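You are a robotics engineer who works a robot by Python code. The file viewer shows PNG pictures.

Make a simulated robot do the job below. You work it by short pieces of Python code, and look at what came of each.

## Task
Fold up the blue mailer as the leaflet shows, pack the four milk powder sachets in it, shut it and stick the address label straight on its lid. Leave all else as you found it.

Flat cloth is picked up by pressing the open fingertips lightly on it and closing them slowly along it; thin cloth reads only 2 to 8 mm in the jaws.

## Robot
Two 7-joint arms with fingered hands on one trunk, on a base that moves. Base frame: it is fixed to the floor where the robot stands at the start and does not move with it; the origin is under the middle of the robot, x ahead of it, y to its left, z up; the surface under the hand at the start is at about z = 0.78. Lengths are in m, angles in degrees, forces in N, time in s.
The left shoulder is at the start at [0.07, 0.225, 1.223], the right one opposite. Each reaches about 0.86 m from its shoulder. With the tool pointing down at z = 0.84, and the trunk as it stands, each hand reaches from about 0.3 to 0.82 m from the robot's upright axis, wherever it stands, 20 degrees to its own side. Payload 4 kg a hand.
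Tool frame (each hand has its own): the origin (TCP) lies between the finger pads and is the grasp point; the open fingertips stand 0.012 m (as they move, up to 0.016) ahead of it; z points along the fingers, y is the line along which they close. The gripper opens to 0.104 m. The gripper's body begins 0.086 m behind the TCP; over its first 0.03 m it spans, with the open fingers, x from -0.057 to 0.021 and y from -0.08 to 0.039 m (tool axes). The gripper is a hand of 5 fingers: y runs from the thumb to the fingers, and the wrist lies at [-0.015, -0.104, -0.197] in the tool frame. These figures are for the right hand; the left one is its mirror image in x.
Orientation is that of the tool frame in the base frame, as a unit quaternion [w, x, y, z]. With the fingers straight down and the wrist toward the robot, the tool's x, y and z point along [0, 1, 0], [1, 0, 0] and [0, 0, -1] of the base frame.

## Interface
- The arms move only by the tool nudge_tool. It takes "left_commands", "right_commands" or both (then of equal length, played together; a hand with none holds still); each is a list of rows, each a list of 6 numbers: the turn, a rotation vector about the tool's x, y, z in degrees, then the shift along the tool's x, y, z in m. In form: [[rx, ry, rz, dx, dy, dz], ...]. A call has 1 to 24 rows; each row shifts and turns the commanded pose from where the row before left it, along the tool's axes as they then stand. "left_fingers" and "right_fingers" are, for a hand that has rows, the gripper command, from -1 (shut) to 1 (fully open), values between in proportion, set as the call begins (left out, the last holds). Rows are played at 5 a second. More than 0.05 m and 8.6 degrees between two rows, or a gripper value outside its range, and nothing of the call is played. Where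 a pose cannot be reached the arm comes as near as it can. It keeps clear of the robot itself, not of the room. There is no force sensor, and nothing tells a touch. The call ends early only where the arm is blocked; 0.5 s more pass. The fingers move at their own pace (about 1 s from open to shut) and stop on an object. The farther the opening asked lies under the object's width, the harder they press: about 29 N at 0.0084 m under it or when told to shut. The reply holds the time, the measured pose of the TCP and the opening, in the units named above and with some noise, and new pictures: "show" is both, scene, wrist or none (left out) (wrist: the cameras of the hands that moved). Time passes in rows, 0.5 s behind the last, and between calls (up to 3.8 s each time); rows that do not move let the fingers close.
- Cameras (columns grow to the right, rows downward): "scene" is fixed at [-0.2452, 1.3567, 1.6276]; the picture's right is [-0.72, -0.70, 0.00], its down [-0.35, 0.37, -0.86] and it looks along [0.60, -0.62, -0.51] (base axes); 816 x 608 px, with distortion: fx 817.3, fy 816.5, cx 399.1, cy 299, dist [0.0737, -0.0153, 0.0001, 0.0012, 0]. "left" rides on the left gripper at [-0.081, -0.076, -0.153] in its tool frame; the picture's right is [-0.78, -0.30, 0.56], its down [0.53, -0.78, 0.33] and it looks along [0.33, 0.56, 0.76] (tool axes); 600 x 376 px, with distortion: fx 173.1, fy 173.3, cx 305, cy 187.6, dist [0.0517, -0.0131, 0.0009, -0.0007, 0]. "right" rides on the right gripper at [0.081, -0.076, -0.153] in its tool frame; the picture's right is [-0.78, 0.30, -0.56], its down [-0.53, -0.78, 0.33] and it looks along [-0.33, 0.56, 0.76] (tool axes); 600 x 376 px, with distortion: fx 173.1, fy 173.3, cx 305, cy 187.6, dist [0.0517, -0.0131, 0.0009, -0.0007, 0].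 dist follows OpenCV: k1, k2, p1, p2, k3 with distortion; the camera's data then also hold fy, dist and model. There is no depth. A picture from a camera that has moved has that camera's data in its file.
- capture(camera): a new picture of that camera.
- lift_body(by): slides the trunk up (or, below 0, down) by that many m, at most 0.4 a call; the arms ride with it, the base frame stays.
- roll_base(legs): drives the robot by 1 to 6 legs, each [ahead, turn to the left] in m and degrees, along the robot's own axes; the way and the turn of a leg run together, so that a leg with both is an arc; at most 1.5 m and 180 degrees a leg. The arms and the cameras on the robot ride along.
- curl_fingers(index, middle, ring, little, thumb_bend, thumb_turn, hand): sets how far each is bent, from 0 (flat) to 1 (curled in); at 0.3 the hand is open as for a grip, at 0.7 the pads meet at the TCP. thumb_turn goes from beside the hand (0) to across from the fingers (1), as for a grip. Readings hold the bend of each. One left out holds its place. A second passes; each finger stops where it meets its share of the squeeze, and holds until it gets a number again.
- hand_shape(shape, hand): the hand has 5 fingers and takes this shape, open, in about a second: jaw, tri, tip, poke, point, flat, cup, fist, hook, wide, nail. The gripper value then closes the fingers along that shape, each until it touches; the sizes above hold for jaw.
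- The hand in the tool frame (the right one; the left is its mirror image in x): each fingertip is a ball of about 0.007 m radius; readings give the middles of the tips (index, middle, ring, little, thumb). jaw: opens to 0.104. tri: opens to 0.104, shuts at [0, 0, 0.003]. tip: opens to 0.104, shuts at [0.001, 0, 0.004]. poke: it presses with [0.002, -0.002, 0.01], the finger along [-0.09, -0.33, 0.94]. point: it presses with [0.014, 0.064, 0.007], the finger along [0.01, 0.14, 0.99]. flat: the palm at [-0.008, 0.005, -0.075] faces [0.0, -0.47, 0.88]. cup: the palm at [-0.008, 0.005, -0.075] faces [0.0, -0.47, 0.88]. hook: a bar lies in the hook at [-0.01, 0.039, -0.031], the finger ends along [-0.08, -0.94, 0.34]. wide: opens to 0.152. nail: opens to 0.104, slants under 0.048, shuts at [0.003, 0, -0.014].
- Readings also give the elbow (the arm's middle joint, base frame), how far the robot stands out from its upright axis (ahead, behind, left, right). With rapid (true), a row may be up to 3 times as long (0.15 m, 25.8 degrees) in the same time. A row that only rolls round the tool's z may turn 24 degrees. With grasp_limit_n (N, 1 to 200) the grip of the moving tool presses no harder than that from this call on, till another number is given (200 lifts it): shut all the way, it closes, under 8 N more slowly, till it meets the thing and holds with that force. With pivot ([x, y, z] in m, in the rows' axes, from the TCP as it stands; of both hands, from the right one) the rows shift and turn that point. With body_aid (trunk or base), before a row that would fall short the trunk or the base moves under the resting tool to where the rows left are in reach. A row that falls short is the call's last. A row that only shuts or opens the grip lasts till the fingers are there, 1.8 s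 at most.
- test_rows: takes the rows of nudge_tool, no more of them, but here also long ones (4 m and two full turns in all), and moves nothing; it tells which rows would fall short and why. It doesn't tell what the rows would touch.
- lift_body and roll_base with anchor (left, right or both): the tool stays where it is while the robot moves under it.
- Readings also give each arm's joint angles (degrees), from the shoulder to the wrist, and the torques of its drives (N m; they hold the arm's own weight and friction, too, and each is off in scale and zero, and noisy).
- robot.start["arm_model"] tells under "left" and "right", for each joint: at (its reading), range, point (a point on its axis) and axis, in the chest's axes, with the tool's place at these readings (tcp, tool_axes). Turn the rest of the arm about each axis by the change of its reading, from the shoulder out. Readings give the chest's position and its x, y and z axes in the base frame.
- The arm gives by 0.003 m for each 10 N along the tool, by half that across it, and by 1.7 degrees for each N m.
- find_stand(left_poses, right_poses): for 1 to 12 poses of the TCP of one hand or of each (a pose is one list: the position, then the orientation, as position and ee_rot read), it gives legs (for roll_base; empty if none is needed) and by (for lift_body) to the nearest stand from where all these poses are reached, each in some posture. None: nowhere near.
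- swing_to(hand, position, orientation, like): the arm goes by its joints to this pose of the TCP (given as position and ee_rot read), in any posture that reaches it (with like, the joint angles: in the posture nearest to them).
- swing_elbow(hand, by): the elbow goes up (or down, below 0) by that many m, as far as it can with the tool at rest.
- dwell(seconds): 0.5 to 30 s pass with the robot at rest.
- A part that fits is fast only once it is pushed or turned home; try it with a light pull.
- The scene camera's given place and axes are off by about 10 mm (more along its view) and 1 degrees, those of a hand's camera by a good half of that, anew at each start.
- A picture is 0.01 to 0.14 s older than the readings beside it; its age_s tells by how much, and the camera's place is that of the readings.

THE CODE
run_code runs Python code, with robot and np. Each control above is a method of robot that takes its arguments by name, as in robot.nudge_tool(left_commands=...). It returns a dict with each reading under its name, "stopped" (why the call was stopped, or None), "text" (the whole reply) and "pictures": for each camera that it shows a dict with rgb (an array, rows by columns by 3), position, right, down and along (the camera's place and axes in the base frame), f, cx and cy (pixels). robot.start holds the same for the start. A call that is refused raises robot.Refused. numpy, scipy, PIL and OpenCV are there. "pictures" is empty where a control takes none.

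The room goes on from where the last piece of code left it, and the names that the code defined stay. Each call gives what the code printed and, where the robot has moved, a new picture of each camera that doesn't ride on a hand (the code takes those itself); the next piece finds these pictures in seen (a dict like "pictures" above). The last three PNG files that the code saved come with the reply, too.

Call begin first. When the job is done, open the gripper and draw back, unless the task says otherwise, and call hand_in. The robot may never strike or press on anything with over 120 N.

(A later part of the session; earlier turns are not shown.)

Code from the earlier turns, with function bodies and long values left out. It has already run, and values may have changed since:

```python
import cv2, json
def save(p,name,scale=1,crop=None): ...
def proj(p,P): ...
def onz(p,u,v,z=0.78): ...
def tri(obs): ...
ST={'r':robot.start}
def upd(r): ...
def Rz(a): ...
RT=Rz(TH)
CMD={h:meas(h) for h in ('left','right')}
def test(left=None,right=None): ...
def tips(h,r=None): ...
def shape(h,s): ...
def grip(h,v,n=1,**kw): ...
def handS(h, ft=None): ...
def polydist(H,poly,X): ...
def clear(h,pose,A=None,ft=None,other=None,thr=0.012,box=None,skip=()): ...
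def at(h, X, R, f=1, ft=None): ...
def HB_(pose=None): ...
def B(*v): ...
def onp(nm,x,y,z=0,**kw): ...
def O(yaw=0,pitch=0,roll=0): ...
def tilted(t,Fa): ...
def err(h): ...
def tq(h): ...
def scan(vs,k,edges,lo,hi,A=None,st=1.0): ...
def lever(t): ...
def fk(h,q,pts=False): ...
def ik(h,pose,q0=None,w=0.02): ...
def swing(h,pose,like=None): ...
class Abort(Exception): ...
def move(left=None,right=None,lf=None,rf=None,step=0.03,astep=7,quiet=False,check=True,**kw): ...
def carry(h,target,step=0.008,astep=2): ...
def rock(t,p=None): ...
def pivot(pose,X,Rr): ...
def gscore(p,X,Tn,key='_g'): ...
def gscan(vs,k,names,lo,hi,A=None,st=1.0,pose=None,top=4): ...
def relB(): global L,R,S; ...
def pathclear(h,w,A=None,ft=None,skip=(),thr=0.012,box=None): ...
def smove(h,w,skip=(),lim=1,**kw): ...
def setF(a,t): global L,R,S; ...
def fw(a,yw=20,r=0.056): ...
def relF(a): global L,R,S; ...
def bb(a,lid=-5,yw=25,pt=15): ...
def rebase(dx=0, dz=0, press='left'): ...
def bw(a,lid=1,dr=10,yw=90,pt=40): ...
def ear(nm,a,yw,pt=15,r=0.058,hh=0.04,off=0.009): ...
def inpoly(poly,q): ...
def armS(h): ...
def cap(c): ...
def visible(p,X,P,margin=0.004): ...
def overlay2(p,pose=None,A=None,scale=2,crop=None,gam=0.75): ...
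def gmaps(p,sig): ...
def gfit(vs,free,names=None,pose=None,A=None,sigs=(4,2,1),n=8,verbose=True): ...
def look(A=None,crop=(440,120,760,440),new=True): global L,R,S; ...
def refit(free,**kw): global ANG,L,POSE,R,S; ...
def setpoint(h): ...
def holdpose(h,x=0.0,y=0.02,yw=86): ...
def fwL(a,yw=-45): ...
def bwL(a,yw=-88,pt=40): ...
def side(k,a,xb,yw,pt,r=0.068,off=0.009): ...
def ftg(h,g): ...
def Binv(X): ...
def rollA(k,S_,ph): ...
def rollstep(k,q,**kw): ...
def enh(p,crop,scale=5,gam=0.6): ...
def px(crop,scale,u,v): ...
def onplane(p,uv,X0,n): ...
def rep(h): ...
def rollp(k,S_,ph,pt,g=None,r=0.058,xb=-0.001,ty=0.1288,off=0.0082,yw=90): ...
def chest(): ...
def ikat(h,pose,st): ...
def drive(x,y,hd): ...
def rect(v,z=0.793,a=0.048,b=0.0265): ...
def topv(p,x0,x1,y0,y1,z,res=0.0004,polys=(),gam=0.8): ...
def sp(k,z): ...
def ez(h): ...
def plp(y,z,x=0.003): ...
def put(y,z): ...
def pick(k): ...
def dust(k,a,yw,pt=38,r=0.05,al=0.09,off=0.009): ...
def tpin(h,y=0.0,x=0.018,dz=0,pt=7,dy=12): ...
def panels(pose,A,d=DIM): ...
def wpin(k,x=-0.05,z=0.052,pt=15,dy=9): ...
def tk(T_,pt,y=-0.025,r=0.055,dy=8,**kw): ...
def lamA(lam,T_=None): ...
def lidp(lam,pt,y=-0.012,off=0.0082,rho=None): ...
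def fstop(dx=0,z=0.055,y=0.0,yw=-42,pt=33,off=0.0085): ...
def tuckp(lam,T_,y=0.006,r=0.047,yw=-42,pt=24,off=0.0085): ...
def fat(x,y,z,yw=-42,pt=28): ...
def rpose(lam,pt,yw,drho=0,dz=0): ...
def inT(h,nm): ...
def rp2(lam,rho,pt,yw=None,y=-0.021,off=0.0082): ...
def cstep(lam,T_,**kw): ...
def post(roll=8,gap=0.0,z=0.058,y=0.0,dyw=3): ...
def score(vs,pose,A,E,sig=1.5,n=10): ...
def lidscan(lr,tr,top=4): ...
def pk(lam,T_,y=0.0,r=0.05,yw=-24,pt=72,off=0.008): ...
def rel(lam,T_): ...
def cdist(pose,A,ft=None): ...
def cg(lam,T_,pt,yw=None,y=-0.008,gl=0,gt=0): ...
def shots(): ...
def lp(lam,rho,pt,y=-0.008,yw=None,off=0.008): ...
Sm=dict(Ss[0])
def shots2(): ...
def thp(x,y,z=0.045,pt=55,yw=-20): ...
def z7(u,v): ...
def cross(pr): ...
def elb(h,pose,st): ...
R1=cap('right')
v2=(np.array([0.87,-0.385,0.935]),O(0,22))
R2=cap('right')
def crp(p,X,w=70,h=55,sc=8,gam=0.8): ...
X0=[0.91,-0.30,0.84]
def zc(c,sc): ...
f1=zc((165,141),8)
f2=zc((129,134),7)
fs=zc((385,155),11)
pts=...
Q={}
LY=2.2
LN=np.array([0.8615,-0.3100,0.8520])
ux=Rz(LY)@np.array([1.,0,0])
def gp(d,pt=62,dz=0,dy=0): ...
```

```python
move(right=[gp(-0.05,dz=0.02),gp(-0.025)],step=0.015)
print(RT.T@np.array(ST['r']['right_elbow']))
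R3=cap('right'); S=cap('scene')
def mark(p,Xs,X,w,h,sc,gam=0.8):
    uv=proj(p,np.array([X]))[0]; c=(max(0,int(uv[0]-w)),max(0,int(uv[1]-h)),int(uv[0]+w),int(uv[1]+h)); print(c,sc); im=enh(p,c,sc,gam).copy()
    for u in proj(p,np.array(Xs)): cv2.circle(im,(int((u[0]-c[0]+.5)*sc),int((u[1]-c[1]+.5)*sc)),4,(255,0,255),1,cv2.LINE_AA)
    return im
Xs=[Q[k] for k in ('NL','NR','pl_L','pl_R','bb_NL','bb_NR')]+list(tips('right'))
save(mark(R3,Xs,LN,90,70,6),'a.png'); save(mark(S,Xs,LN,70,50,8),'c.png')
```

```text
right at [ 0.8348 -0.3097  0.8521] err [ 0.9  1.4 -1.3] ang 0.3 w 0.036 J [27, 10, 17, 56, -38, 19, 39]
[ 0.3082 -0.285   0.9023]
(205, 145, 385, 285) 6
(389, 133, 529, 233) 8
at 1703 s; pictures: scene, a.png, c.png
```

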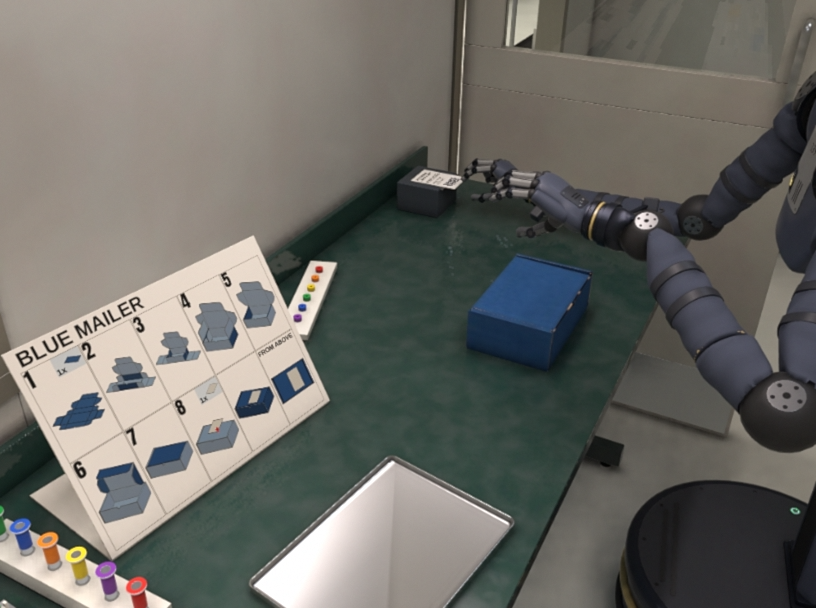

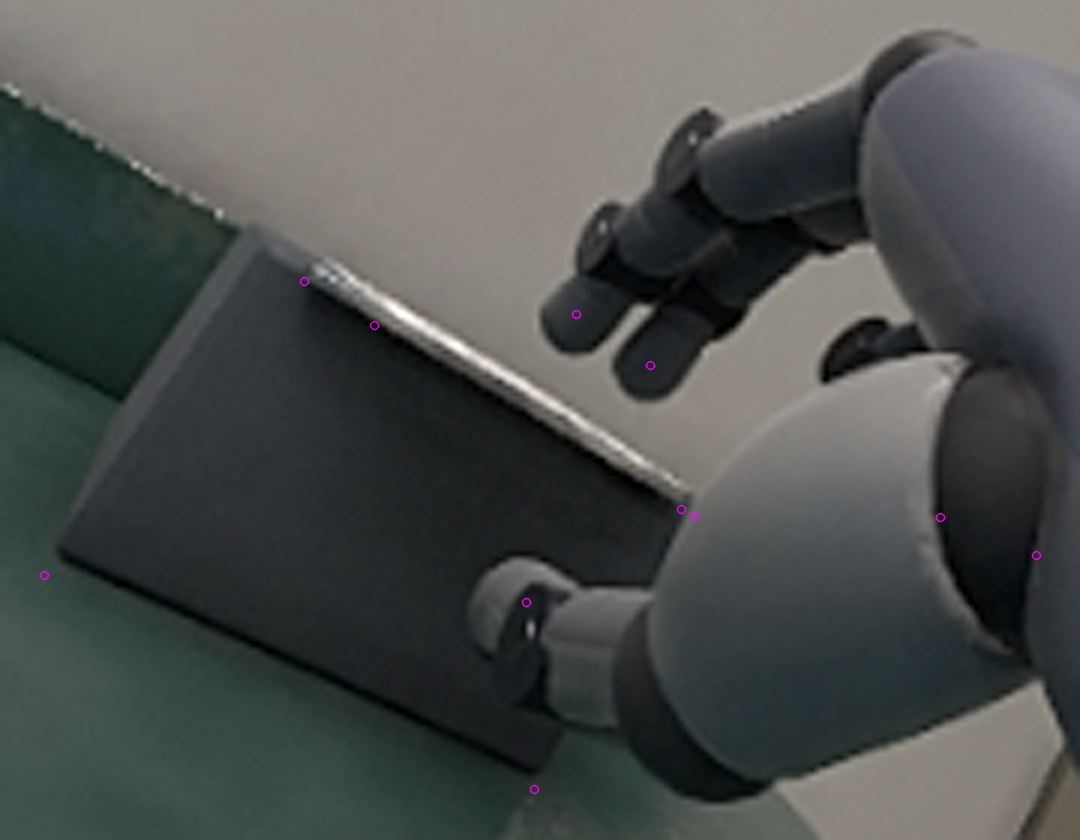

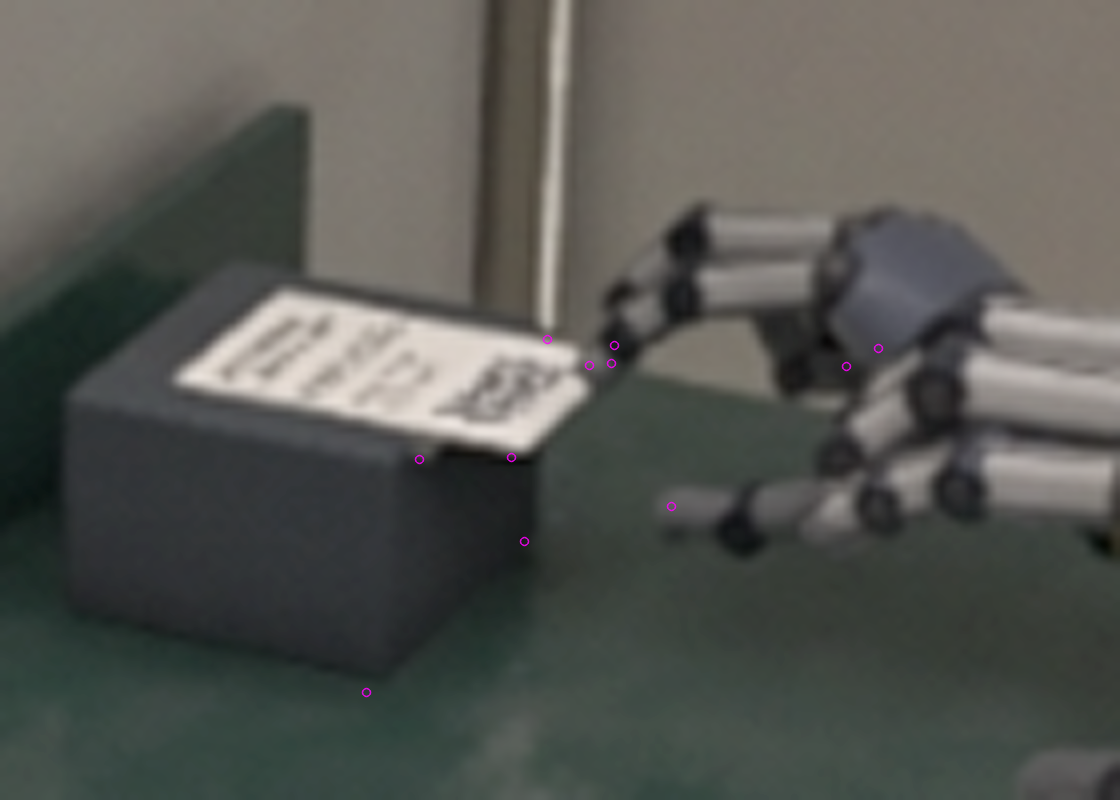

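```python
f3=zc((205,145),6)
print(tri([(R1,*f1(354,460)),(R2,*f2(214,582)),(R3,*f3(384,311))]))
print(tri([(R1,*f1(338,356)),(R2,*f2(240,430)),(R3,*f3(313,269))]))
C4={k:onz(R2,*f2(*pts[k][1]),0.8545) for k in ('NL','NR','FR','FL')}; print({k:v.round(4) for k,v in C4.items()})
LN=(C4['NL']+C4['NR'])/2; LN[2]=0.854; print(LN)
move(right=[gp(-0.012,dy=-0.001),gp(0.013,dy=-0.001)],step=0.006)
R4=cap('right'); S=cap('scene')
Xs=list(C4.values())+list(tips('right')[[0,1,4]])
save(mark(R4,Xs,LN,90,70,6),'a.png'); save(mark(S,Xs,LN,70,50,8),'c.png')
```

```text
(array([ 0.8593, -0.2714,  0.854 ]), [0.0009261180874445488, 0.0005618346550304803, 0.000574491105904492])
(array([ 0.8829, -0.2587,  0.8534]), [0.0008361334228676903, 0.0005314545141955747, 0.0005778028904886517])
{'NL': array([ 0.8596, -0.2716,  0.8545]), 'NR': array([ 0.8621, -0.3485,  0.8545]), 'FR': array([ 0.9793, -0.3443,  0.8545]), 'FL': array([ 0.9765, -0.2669,  0.8545])}
[ 0.8608 -0.31    0.854 ]
right at [ 0.8716 -0.3075  0.8538] err [ 0.4  3.1 -1.6] ang 0.3 w 0.036 J [37, 10, 20, 41, -38, 24, 33]
(214, 153, 394, 293) 6
(389, 132, 529, 232) 8
at 1705 s; pictures: scene, a.png, c.png
```

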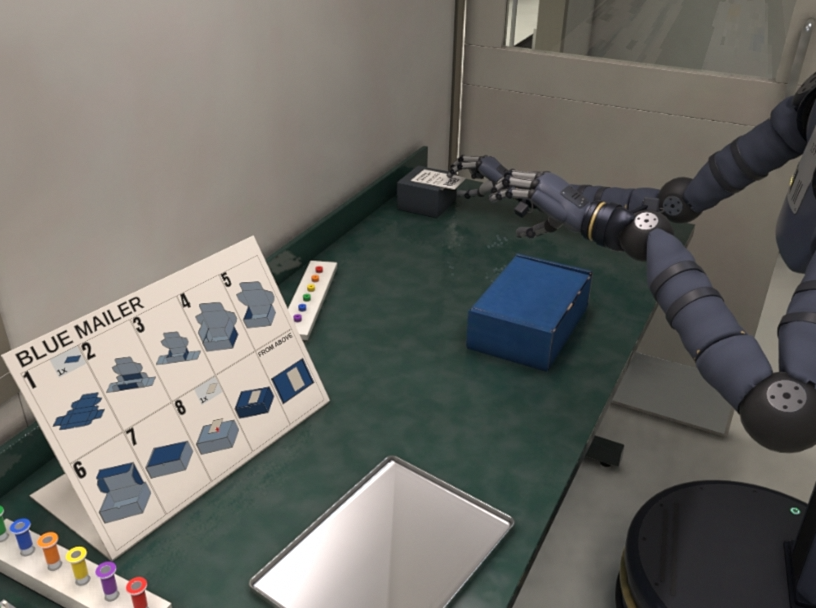

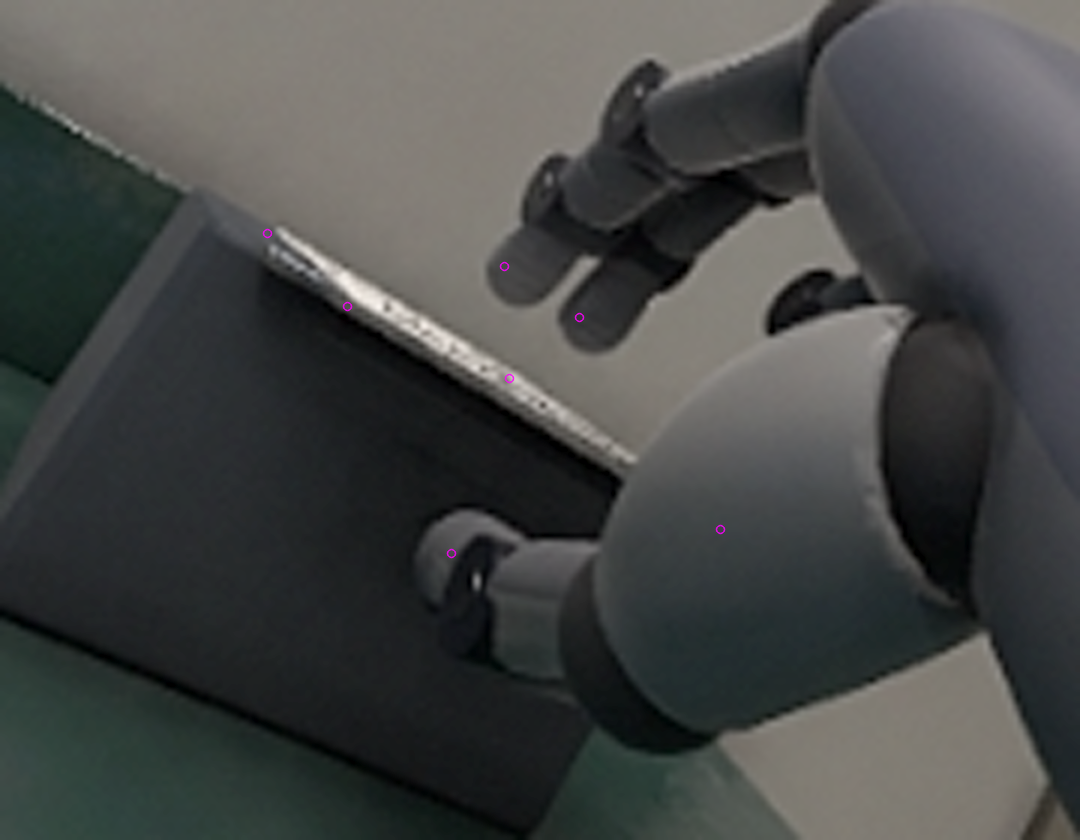

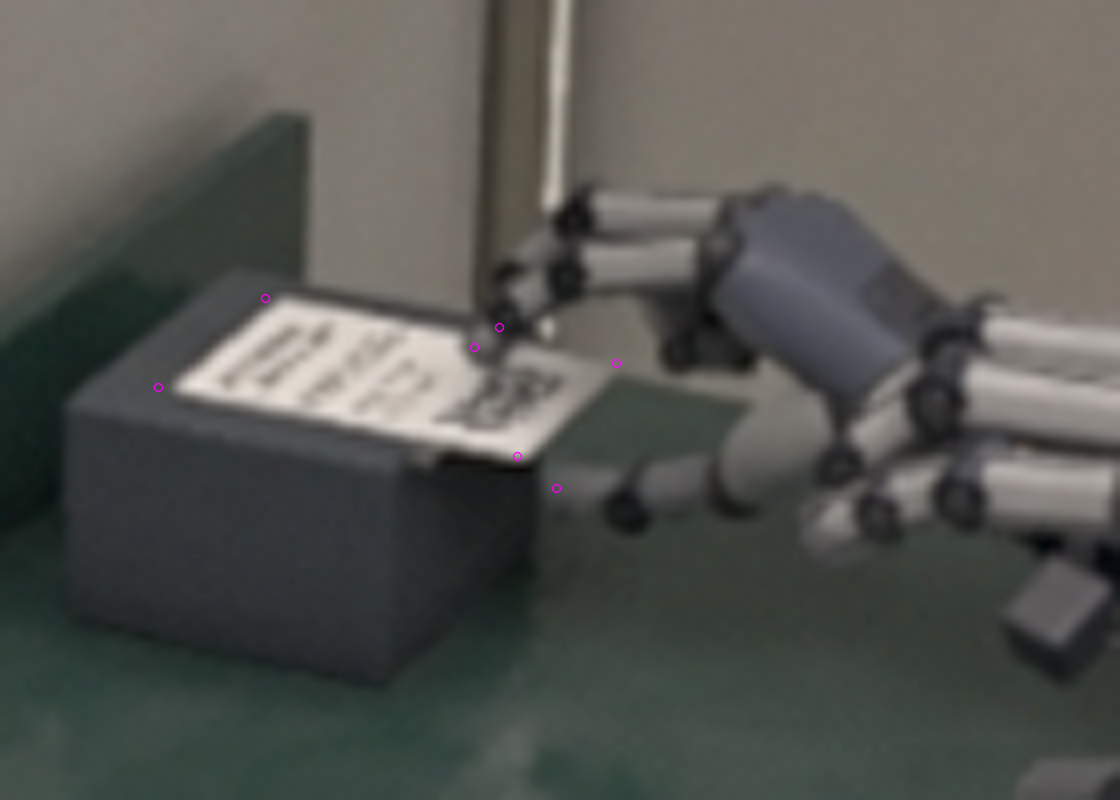

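```python
move(right=gp(0.013,dy=-0.003,dz=0.002),step=0.002)
grip('right',-0.8,n=5)
R4=cap('right'); print(np.array(ST['r']['right_fingertips'])[[0,1,4]].round(4),ST['r']['right_width'], tips('right')[[0,1,4]].round(4))
save(mark(R4,list(C4.values()),LN,70,55,8),'a.png')
```

```text
right at [ 0.8699 -0.3115  0.855 ] err [-1.2  1.1 -2.4] ang 0.1 w 0.036 J [37, 10, 19, 41, -38, 24, 34]
[[ 0.0077  0.0099  0.0033]
 [-0.009   0.0101  0.004 ]
 [-0.0003 -0.0103  0.0032]] 0.0074 [[ 0.8772 -0.3031  0.862 ]
 [ 0.8786 -0.3198  0.8618]
 [ 0.8679 -0.3115  0.8442]]
(233, 168, 373, 278) 8
at 1708 s; pictures: scene, a.png
```

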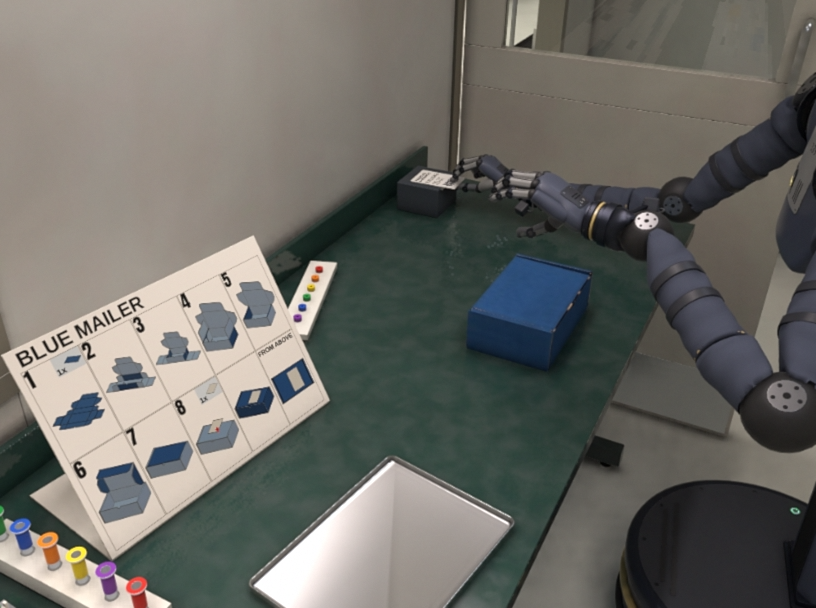

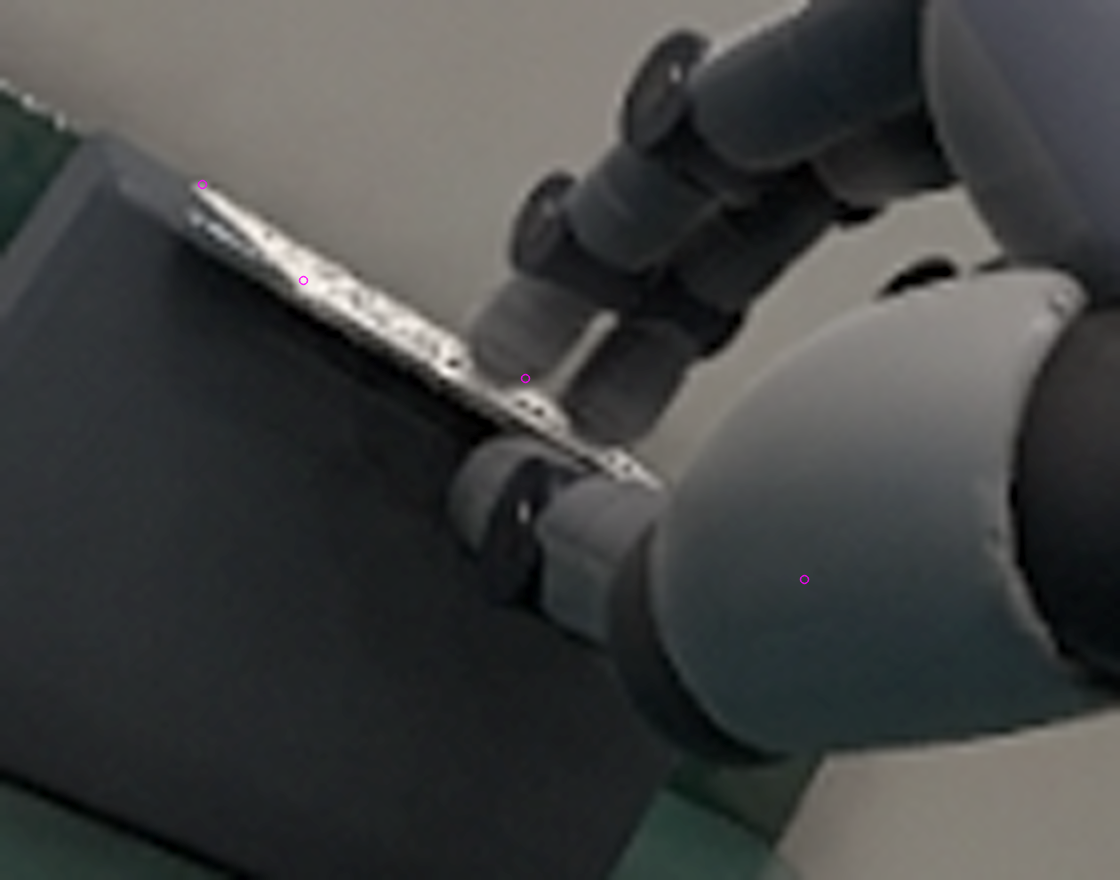

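```python
move(right=gp(0.016,dy=-0.002,dz=0.003),step=0.002)
grip('right',-1,n=6,grasp_limit_n=10)
R4=cap('right'); S=cap('scene'); print(np.array(ST['r']['right_fingertips'])[[0,1,4]].round(4),ST['r']['right_width'], tips('right')[[0,1,4]].round(4))
save(mark(R4,list(C4.values()),LN,70,55,8),'a.png'); save(mark(S,list(C4.values()),LN,70,50,8),'c.png')
```

```text
right at [ 0.8727 -0.311   0.8573] err [-1.5  0.5 -1.1] ang 0.1 w 0.0123 J [37, 10, 20, 40, -38, 24, 34]
[[ 0.0075  0.0058  0.0041]
 [-0.009   0.0053  0.003 ]
 [ 0.     -0.0079  0.0024]] 0.0023 [[ 0.8802 -0.301   0.8595]
 [ 0.8796 -0.3176  0.8596]
 [ 0.8726 -0.3088  0.8482]]
(235, 171, 375, 281) 8
(389, 132, 529, 232) 8
at 1711 s; pictures: scene, a.png, c.png
```

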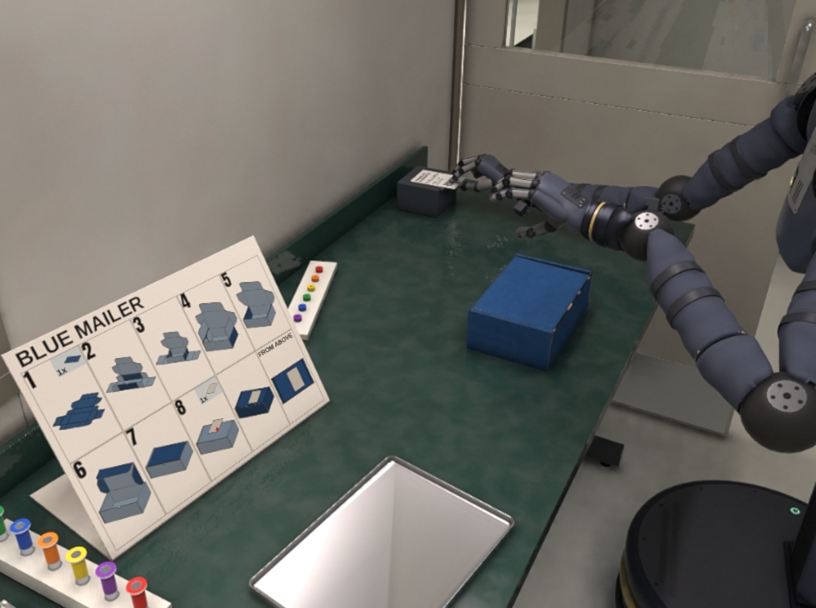

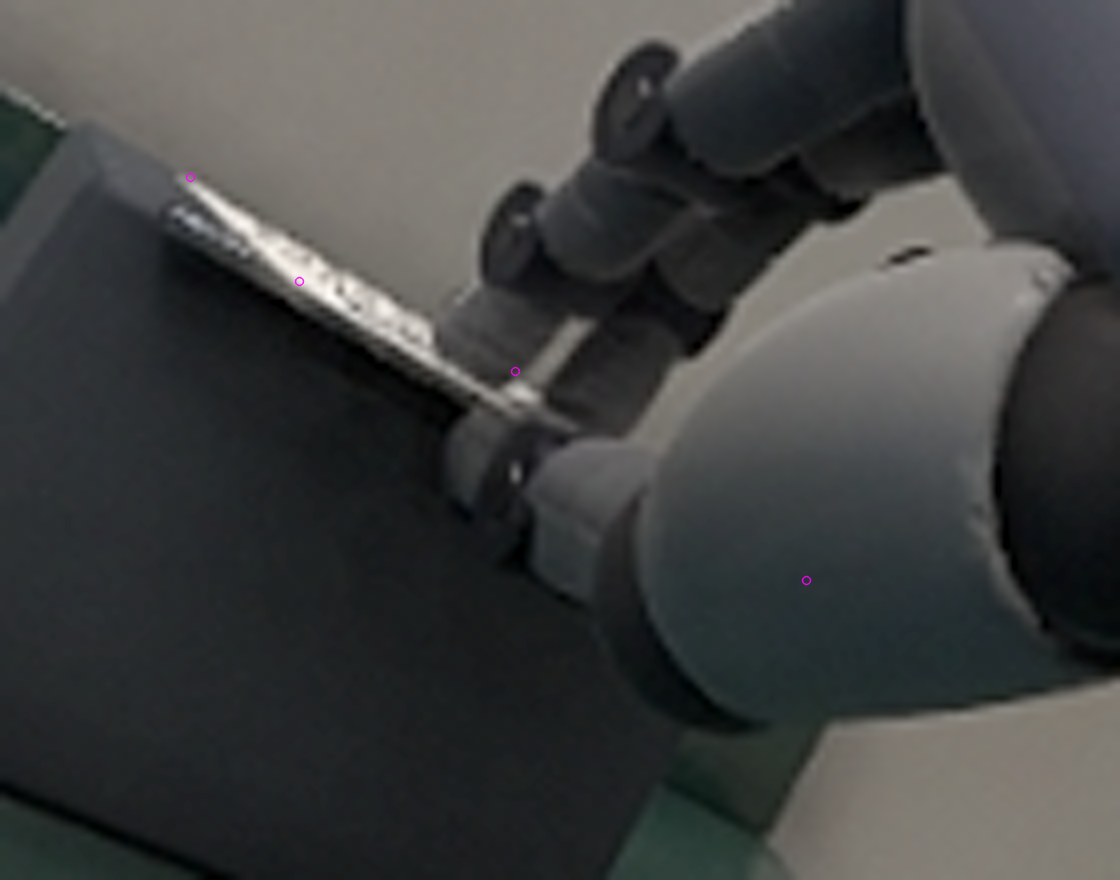

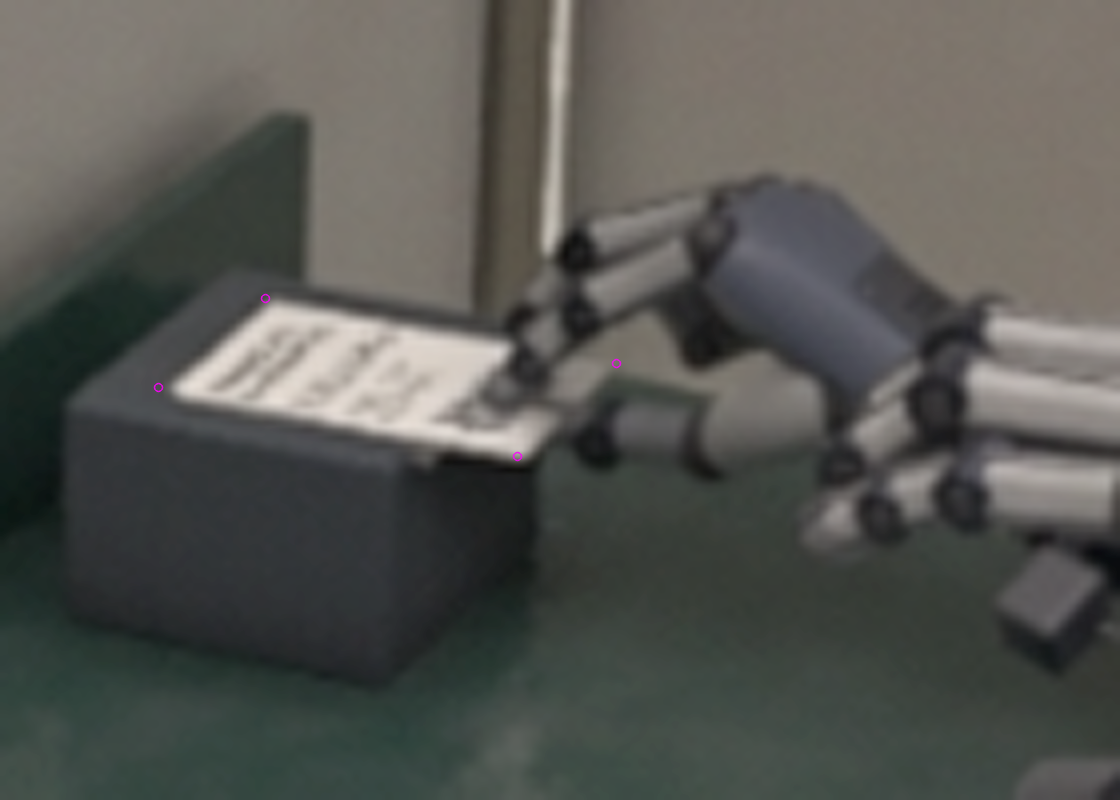

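```python
p,R_=CMD['right']
move(right=(p-ux*0.010+[0,0,0.002],R_),step=0.002)
R4=cap('right'); S=cap('scene'); print(np.array(ST['r']['right_fingertips'])[[0,1,4]].round(4),ST['r']['right_width'], tips('right')[[0,1,4]].round(4))
save(mark(R4,list(C4.values()),LN,70,55,8),'a.png'); save(mark(S,list(C4.values()),LN,70,50,8),'c.png')
```

```text
right at [ 0.8656 -0.3097  0.8591] err [ 1.4  2.2 -1.3] ang 0.1 w 0.0022 J [34, 10, 18, 46, -38, 22, 36]
[[ 0.0076  0.005   0.003 ]
 [-0.009   0.0053  0.003 ]
 [ 0.     -0.0066  0.0026]] 0.0022 [[ 0.8703 -0.3019  0.8621]
 [ 0.8711 -0.3185  0.8624]
 [ 0.8648 -0.3097  0.8521]]
(230, 169, 370, 279) 8
(389, 132, 529, 232) 8
at 1712 s; pictures: scene, a.png, c.png
```

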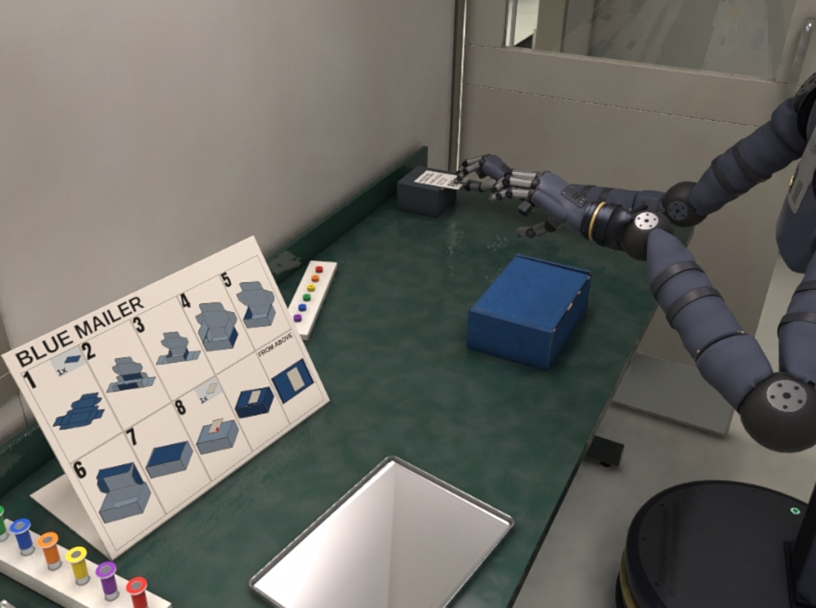

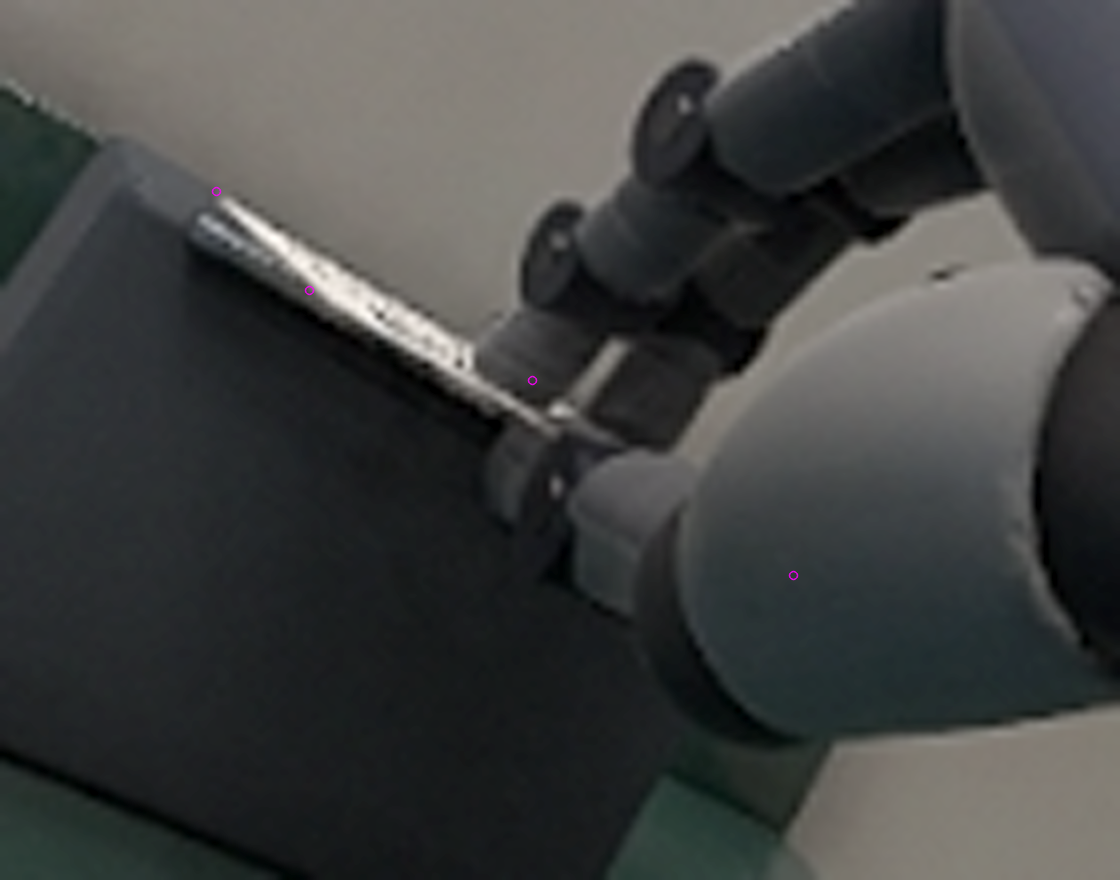

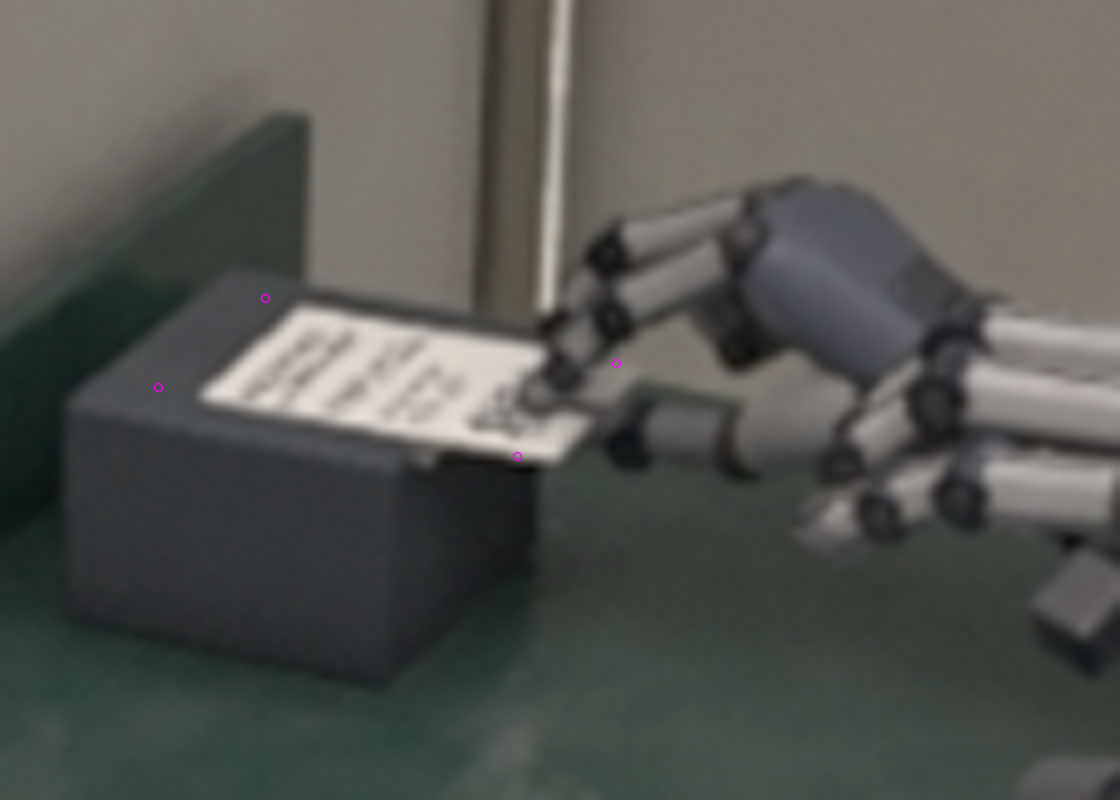

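```python
p,R_=CMD['right']
move(right=(p-ux*0.008+[0,0,0.025],R_),step=0.004)
R4=cap('right'); S=cap('scene'); print(np.array(ST['r']['right_fingertips'])[[0,1,4]].round(4),ST['r']['right_width'], tips('right')[[0,1,4]].round(4))
save(mark(R4,list(C4.values()),LN+[-0.01,0,0.02],70,55,8),'a.png'); save(mark(S,list(C4.values()),LN,70,50,8),'c.png')
```

```text
right at [ 0.8568 -0.31    0.8832] err [ 0.6  2.2 -2.2] ang 0.1 w 0.0024 J [31, 12, 13, 55, -38, 15, 42]
[[ 0.0076  0.005   0.003 ]
 [-0.0103  0.0054  0.0029]
 [ 0.     -0.0062  0.0011]] 0.0024 [[ 0.8615 -0.3022  0.8862]
 [ 0.8623 -0.3201  0.8866]
 [ 0.8548 -0.3101  0.8772]]
(229, 174, 369, 284) 8
(389, 132, 529, 232) 8
at 1714 s; pictures: scene, a.png, c.png
```

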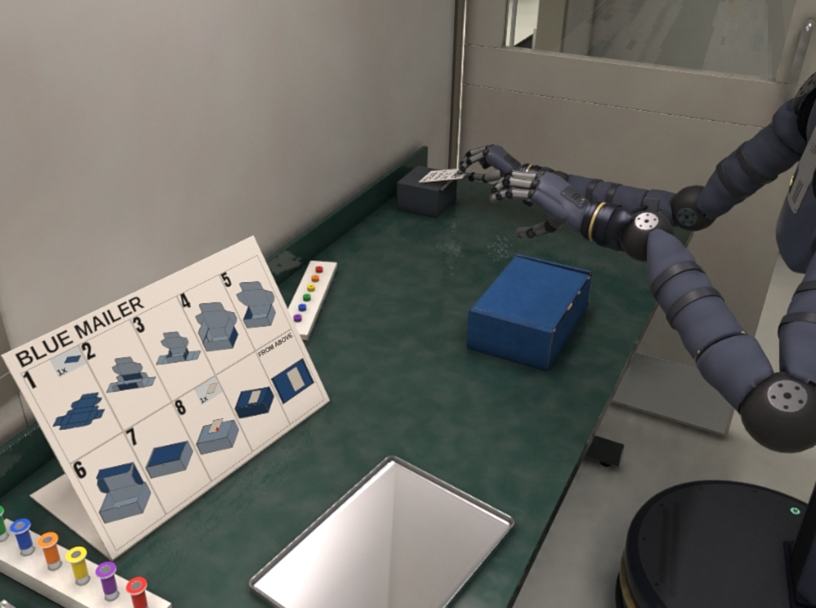

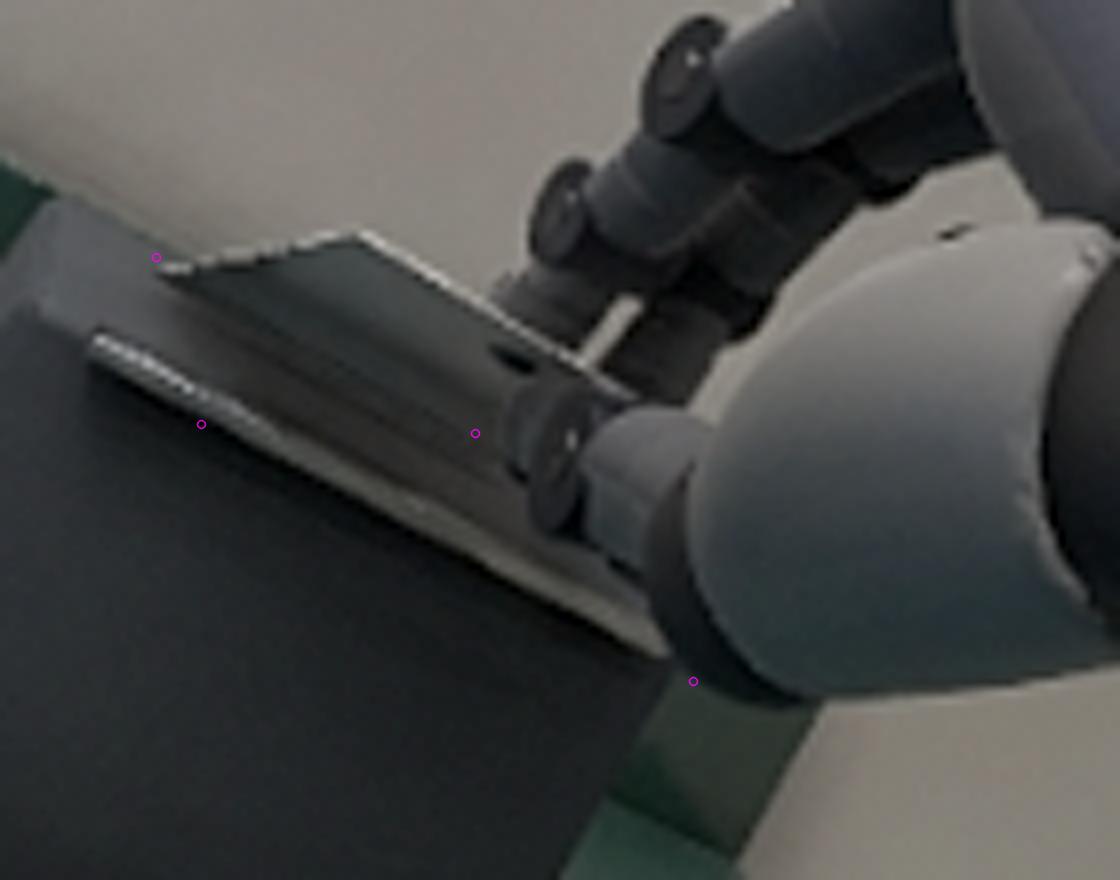

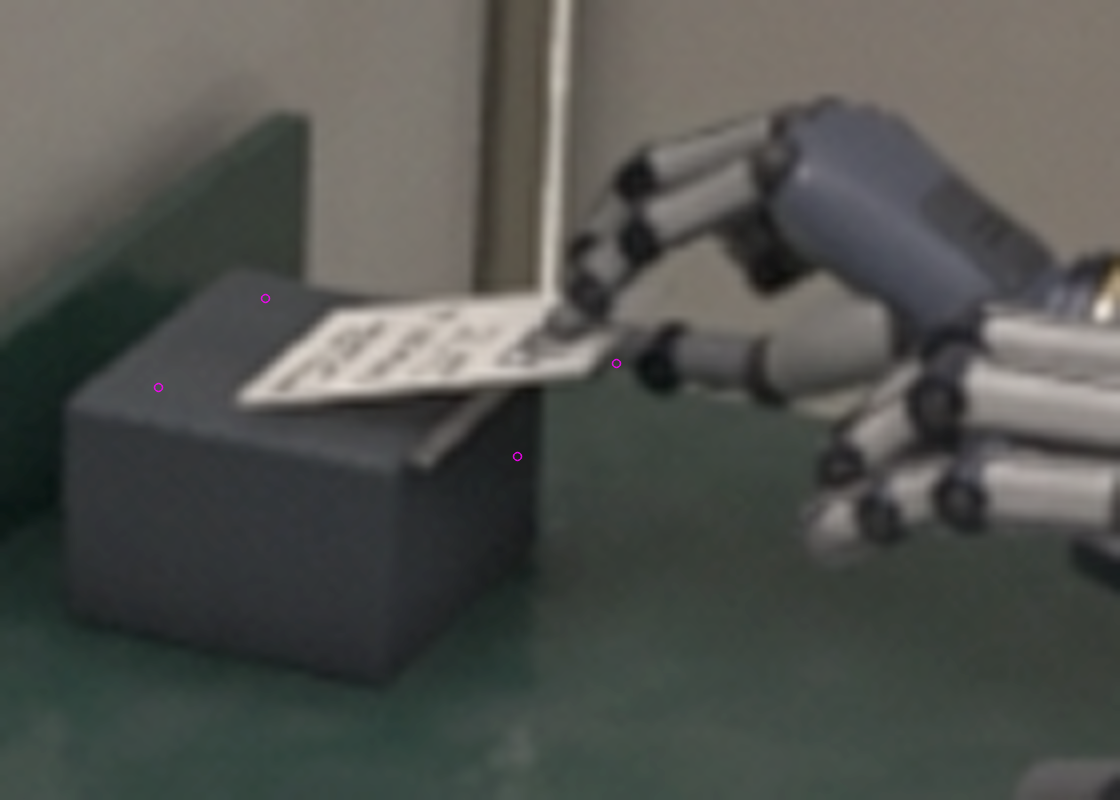

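```python
p,R_=CMD['right']
move(right=(p+[0,0,0.04],R_),step=0.005)
R4=cap('right'); S=cap('scene'); print(np.array(ST['r']['right_fingertips'])[[0,1,4]].round(4),ST['r']['right_width'], tips('right')[[0,1,4]].round(4))
save(mark(R4,list(C4.values()),LN+[-0.01,0,0.055],70,55,8),'a.png'); save(mark(S,list(C4.values()),LN+[0,0,0.03],70,50,8),'c.png')
```

```text
right at [ 0.8572 -0.3121  0.9218] err [ 1.   0.1 -3.6] ang 0.2 w 0.0025 J [30, 17, 6, 63, -36, 6, 48]
[[ 0.0076  0.005   0.003 ]
 [-0.0103  0.0054  0.0029]
 [-0.0003 -0.0046  0.0014]] 0.0025 [[ 0.8619 -0.3043  0.9248]
 [ 0.8627 -0.3222  0.9252]
 [ 0.8563 -0.3124  0.9171]]
(225, 177, 365, 287) 8
(389, 121, 529, 221) 8
at 1716 s; pictures: scene, a.png, c.png
```

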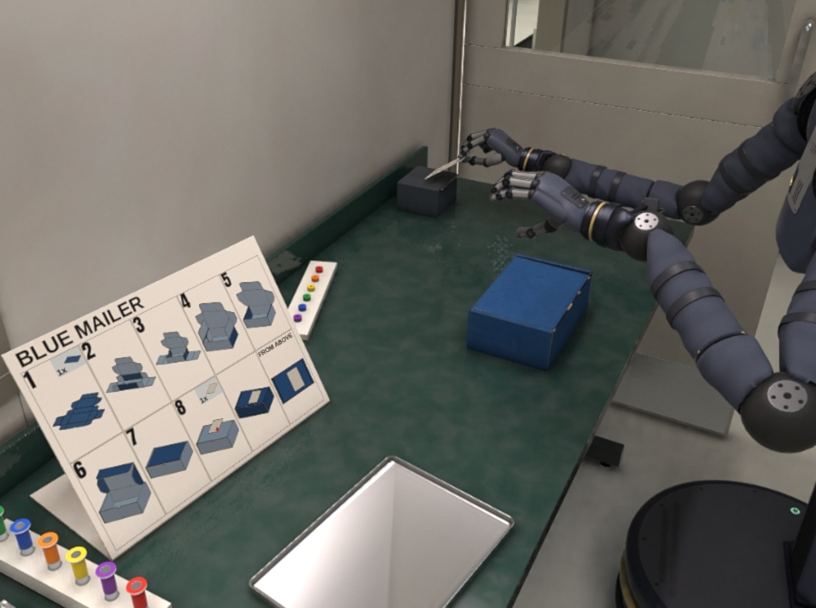

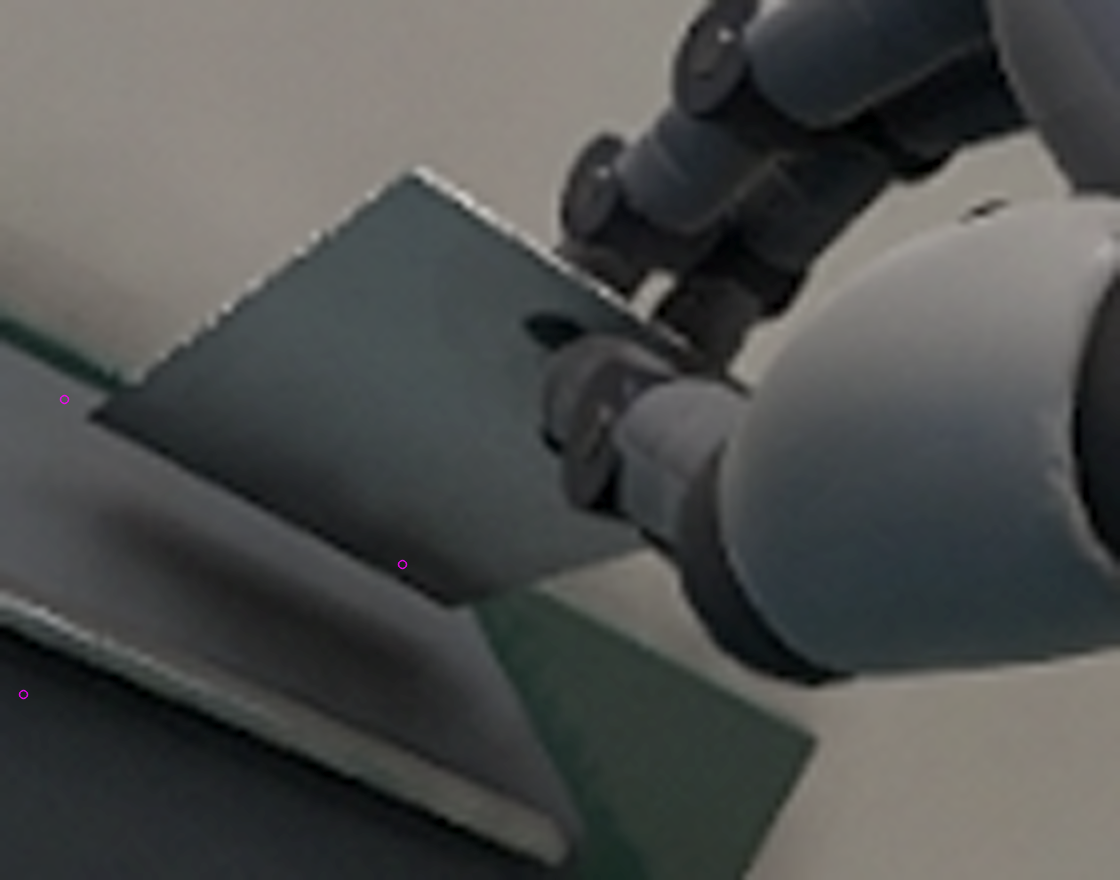

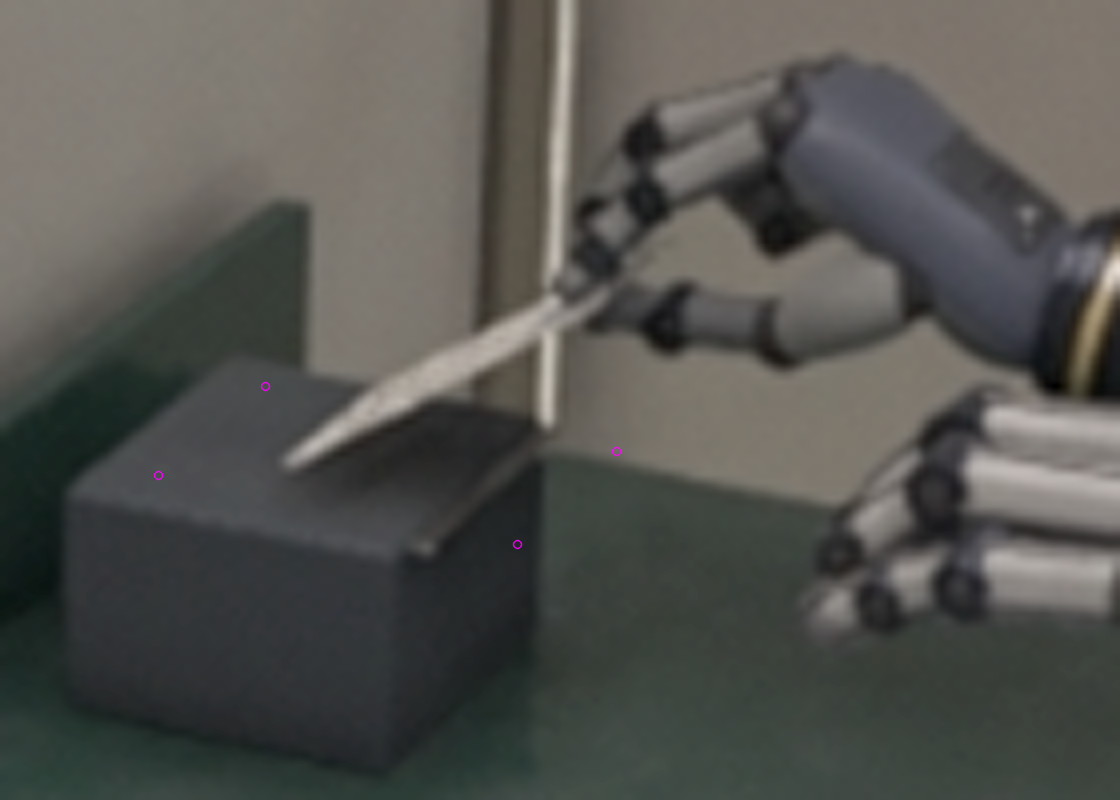

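```python
for i in range(3):
    upd(robot.dwell(seconds=2)); print(np.array(ST['r']['right_fingertips'])[[0,1,4]].round(4).tolist(),ST['r']['right_width'])
R5=cap('right'); S5=cap('scene')
save(mark(R5,list(C4.values()),LN+[-0.01,0,0.055],70,55,8),'a.png')
```

```text
[[0.0078, 0.0051, 0.0042], [-0.009, 0.0038, 0.0035], [-0.0003, -0.0046, 0.0014]] 0.0013
[[0.0097, 0.0044, 0.0038], [-0.0095, 0.0036, 0.004], [0.0003, -0.0063, 0.0019]] 0.0
[[0.0097, 0.0044, 0.0038], [-0.0095, 0.0036, 0.004], [0.0003, -0.0063, 0.0019]] 0.0
(225, 176, 365, 286) 8
at 1722 s; pictures: scene, a.png
```

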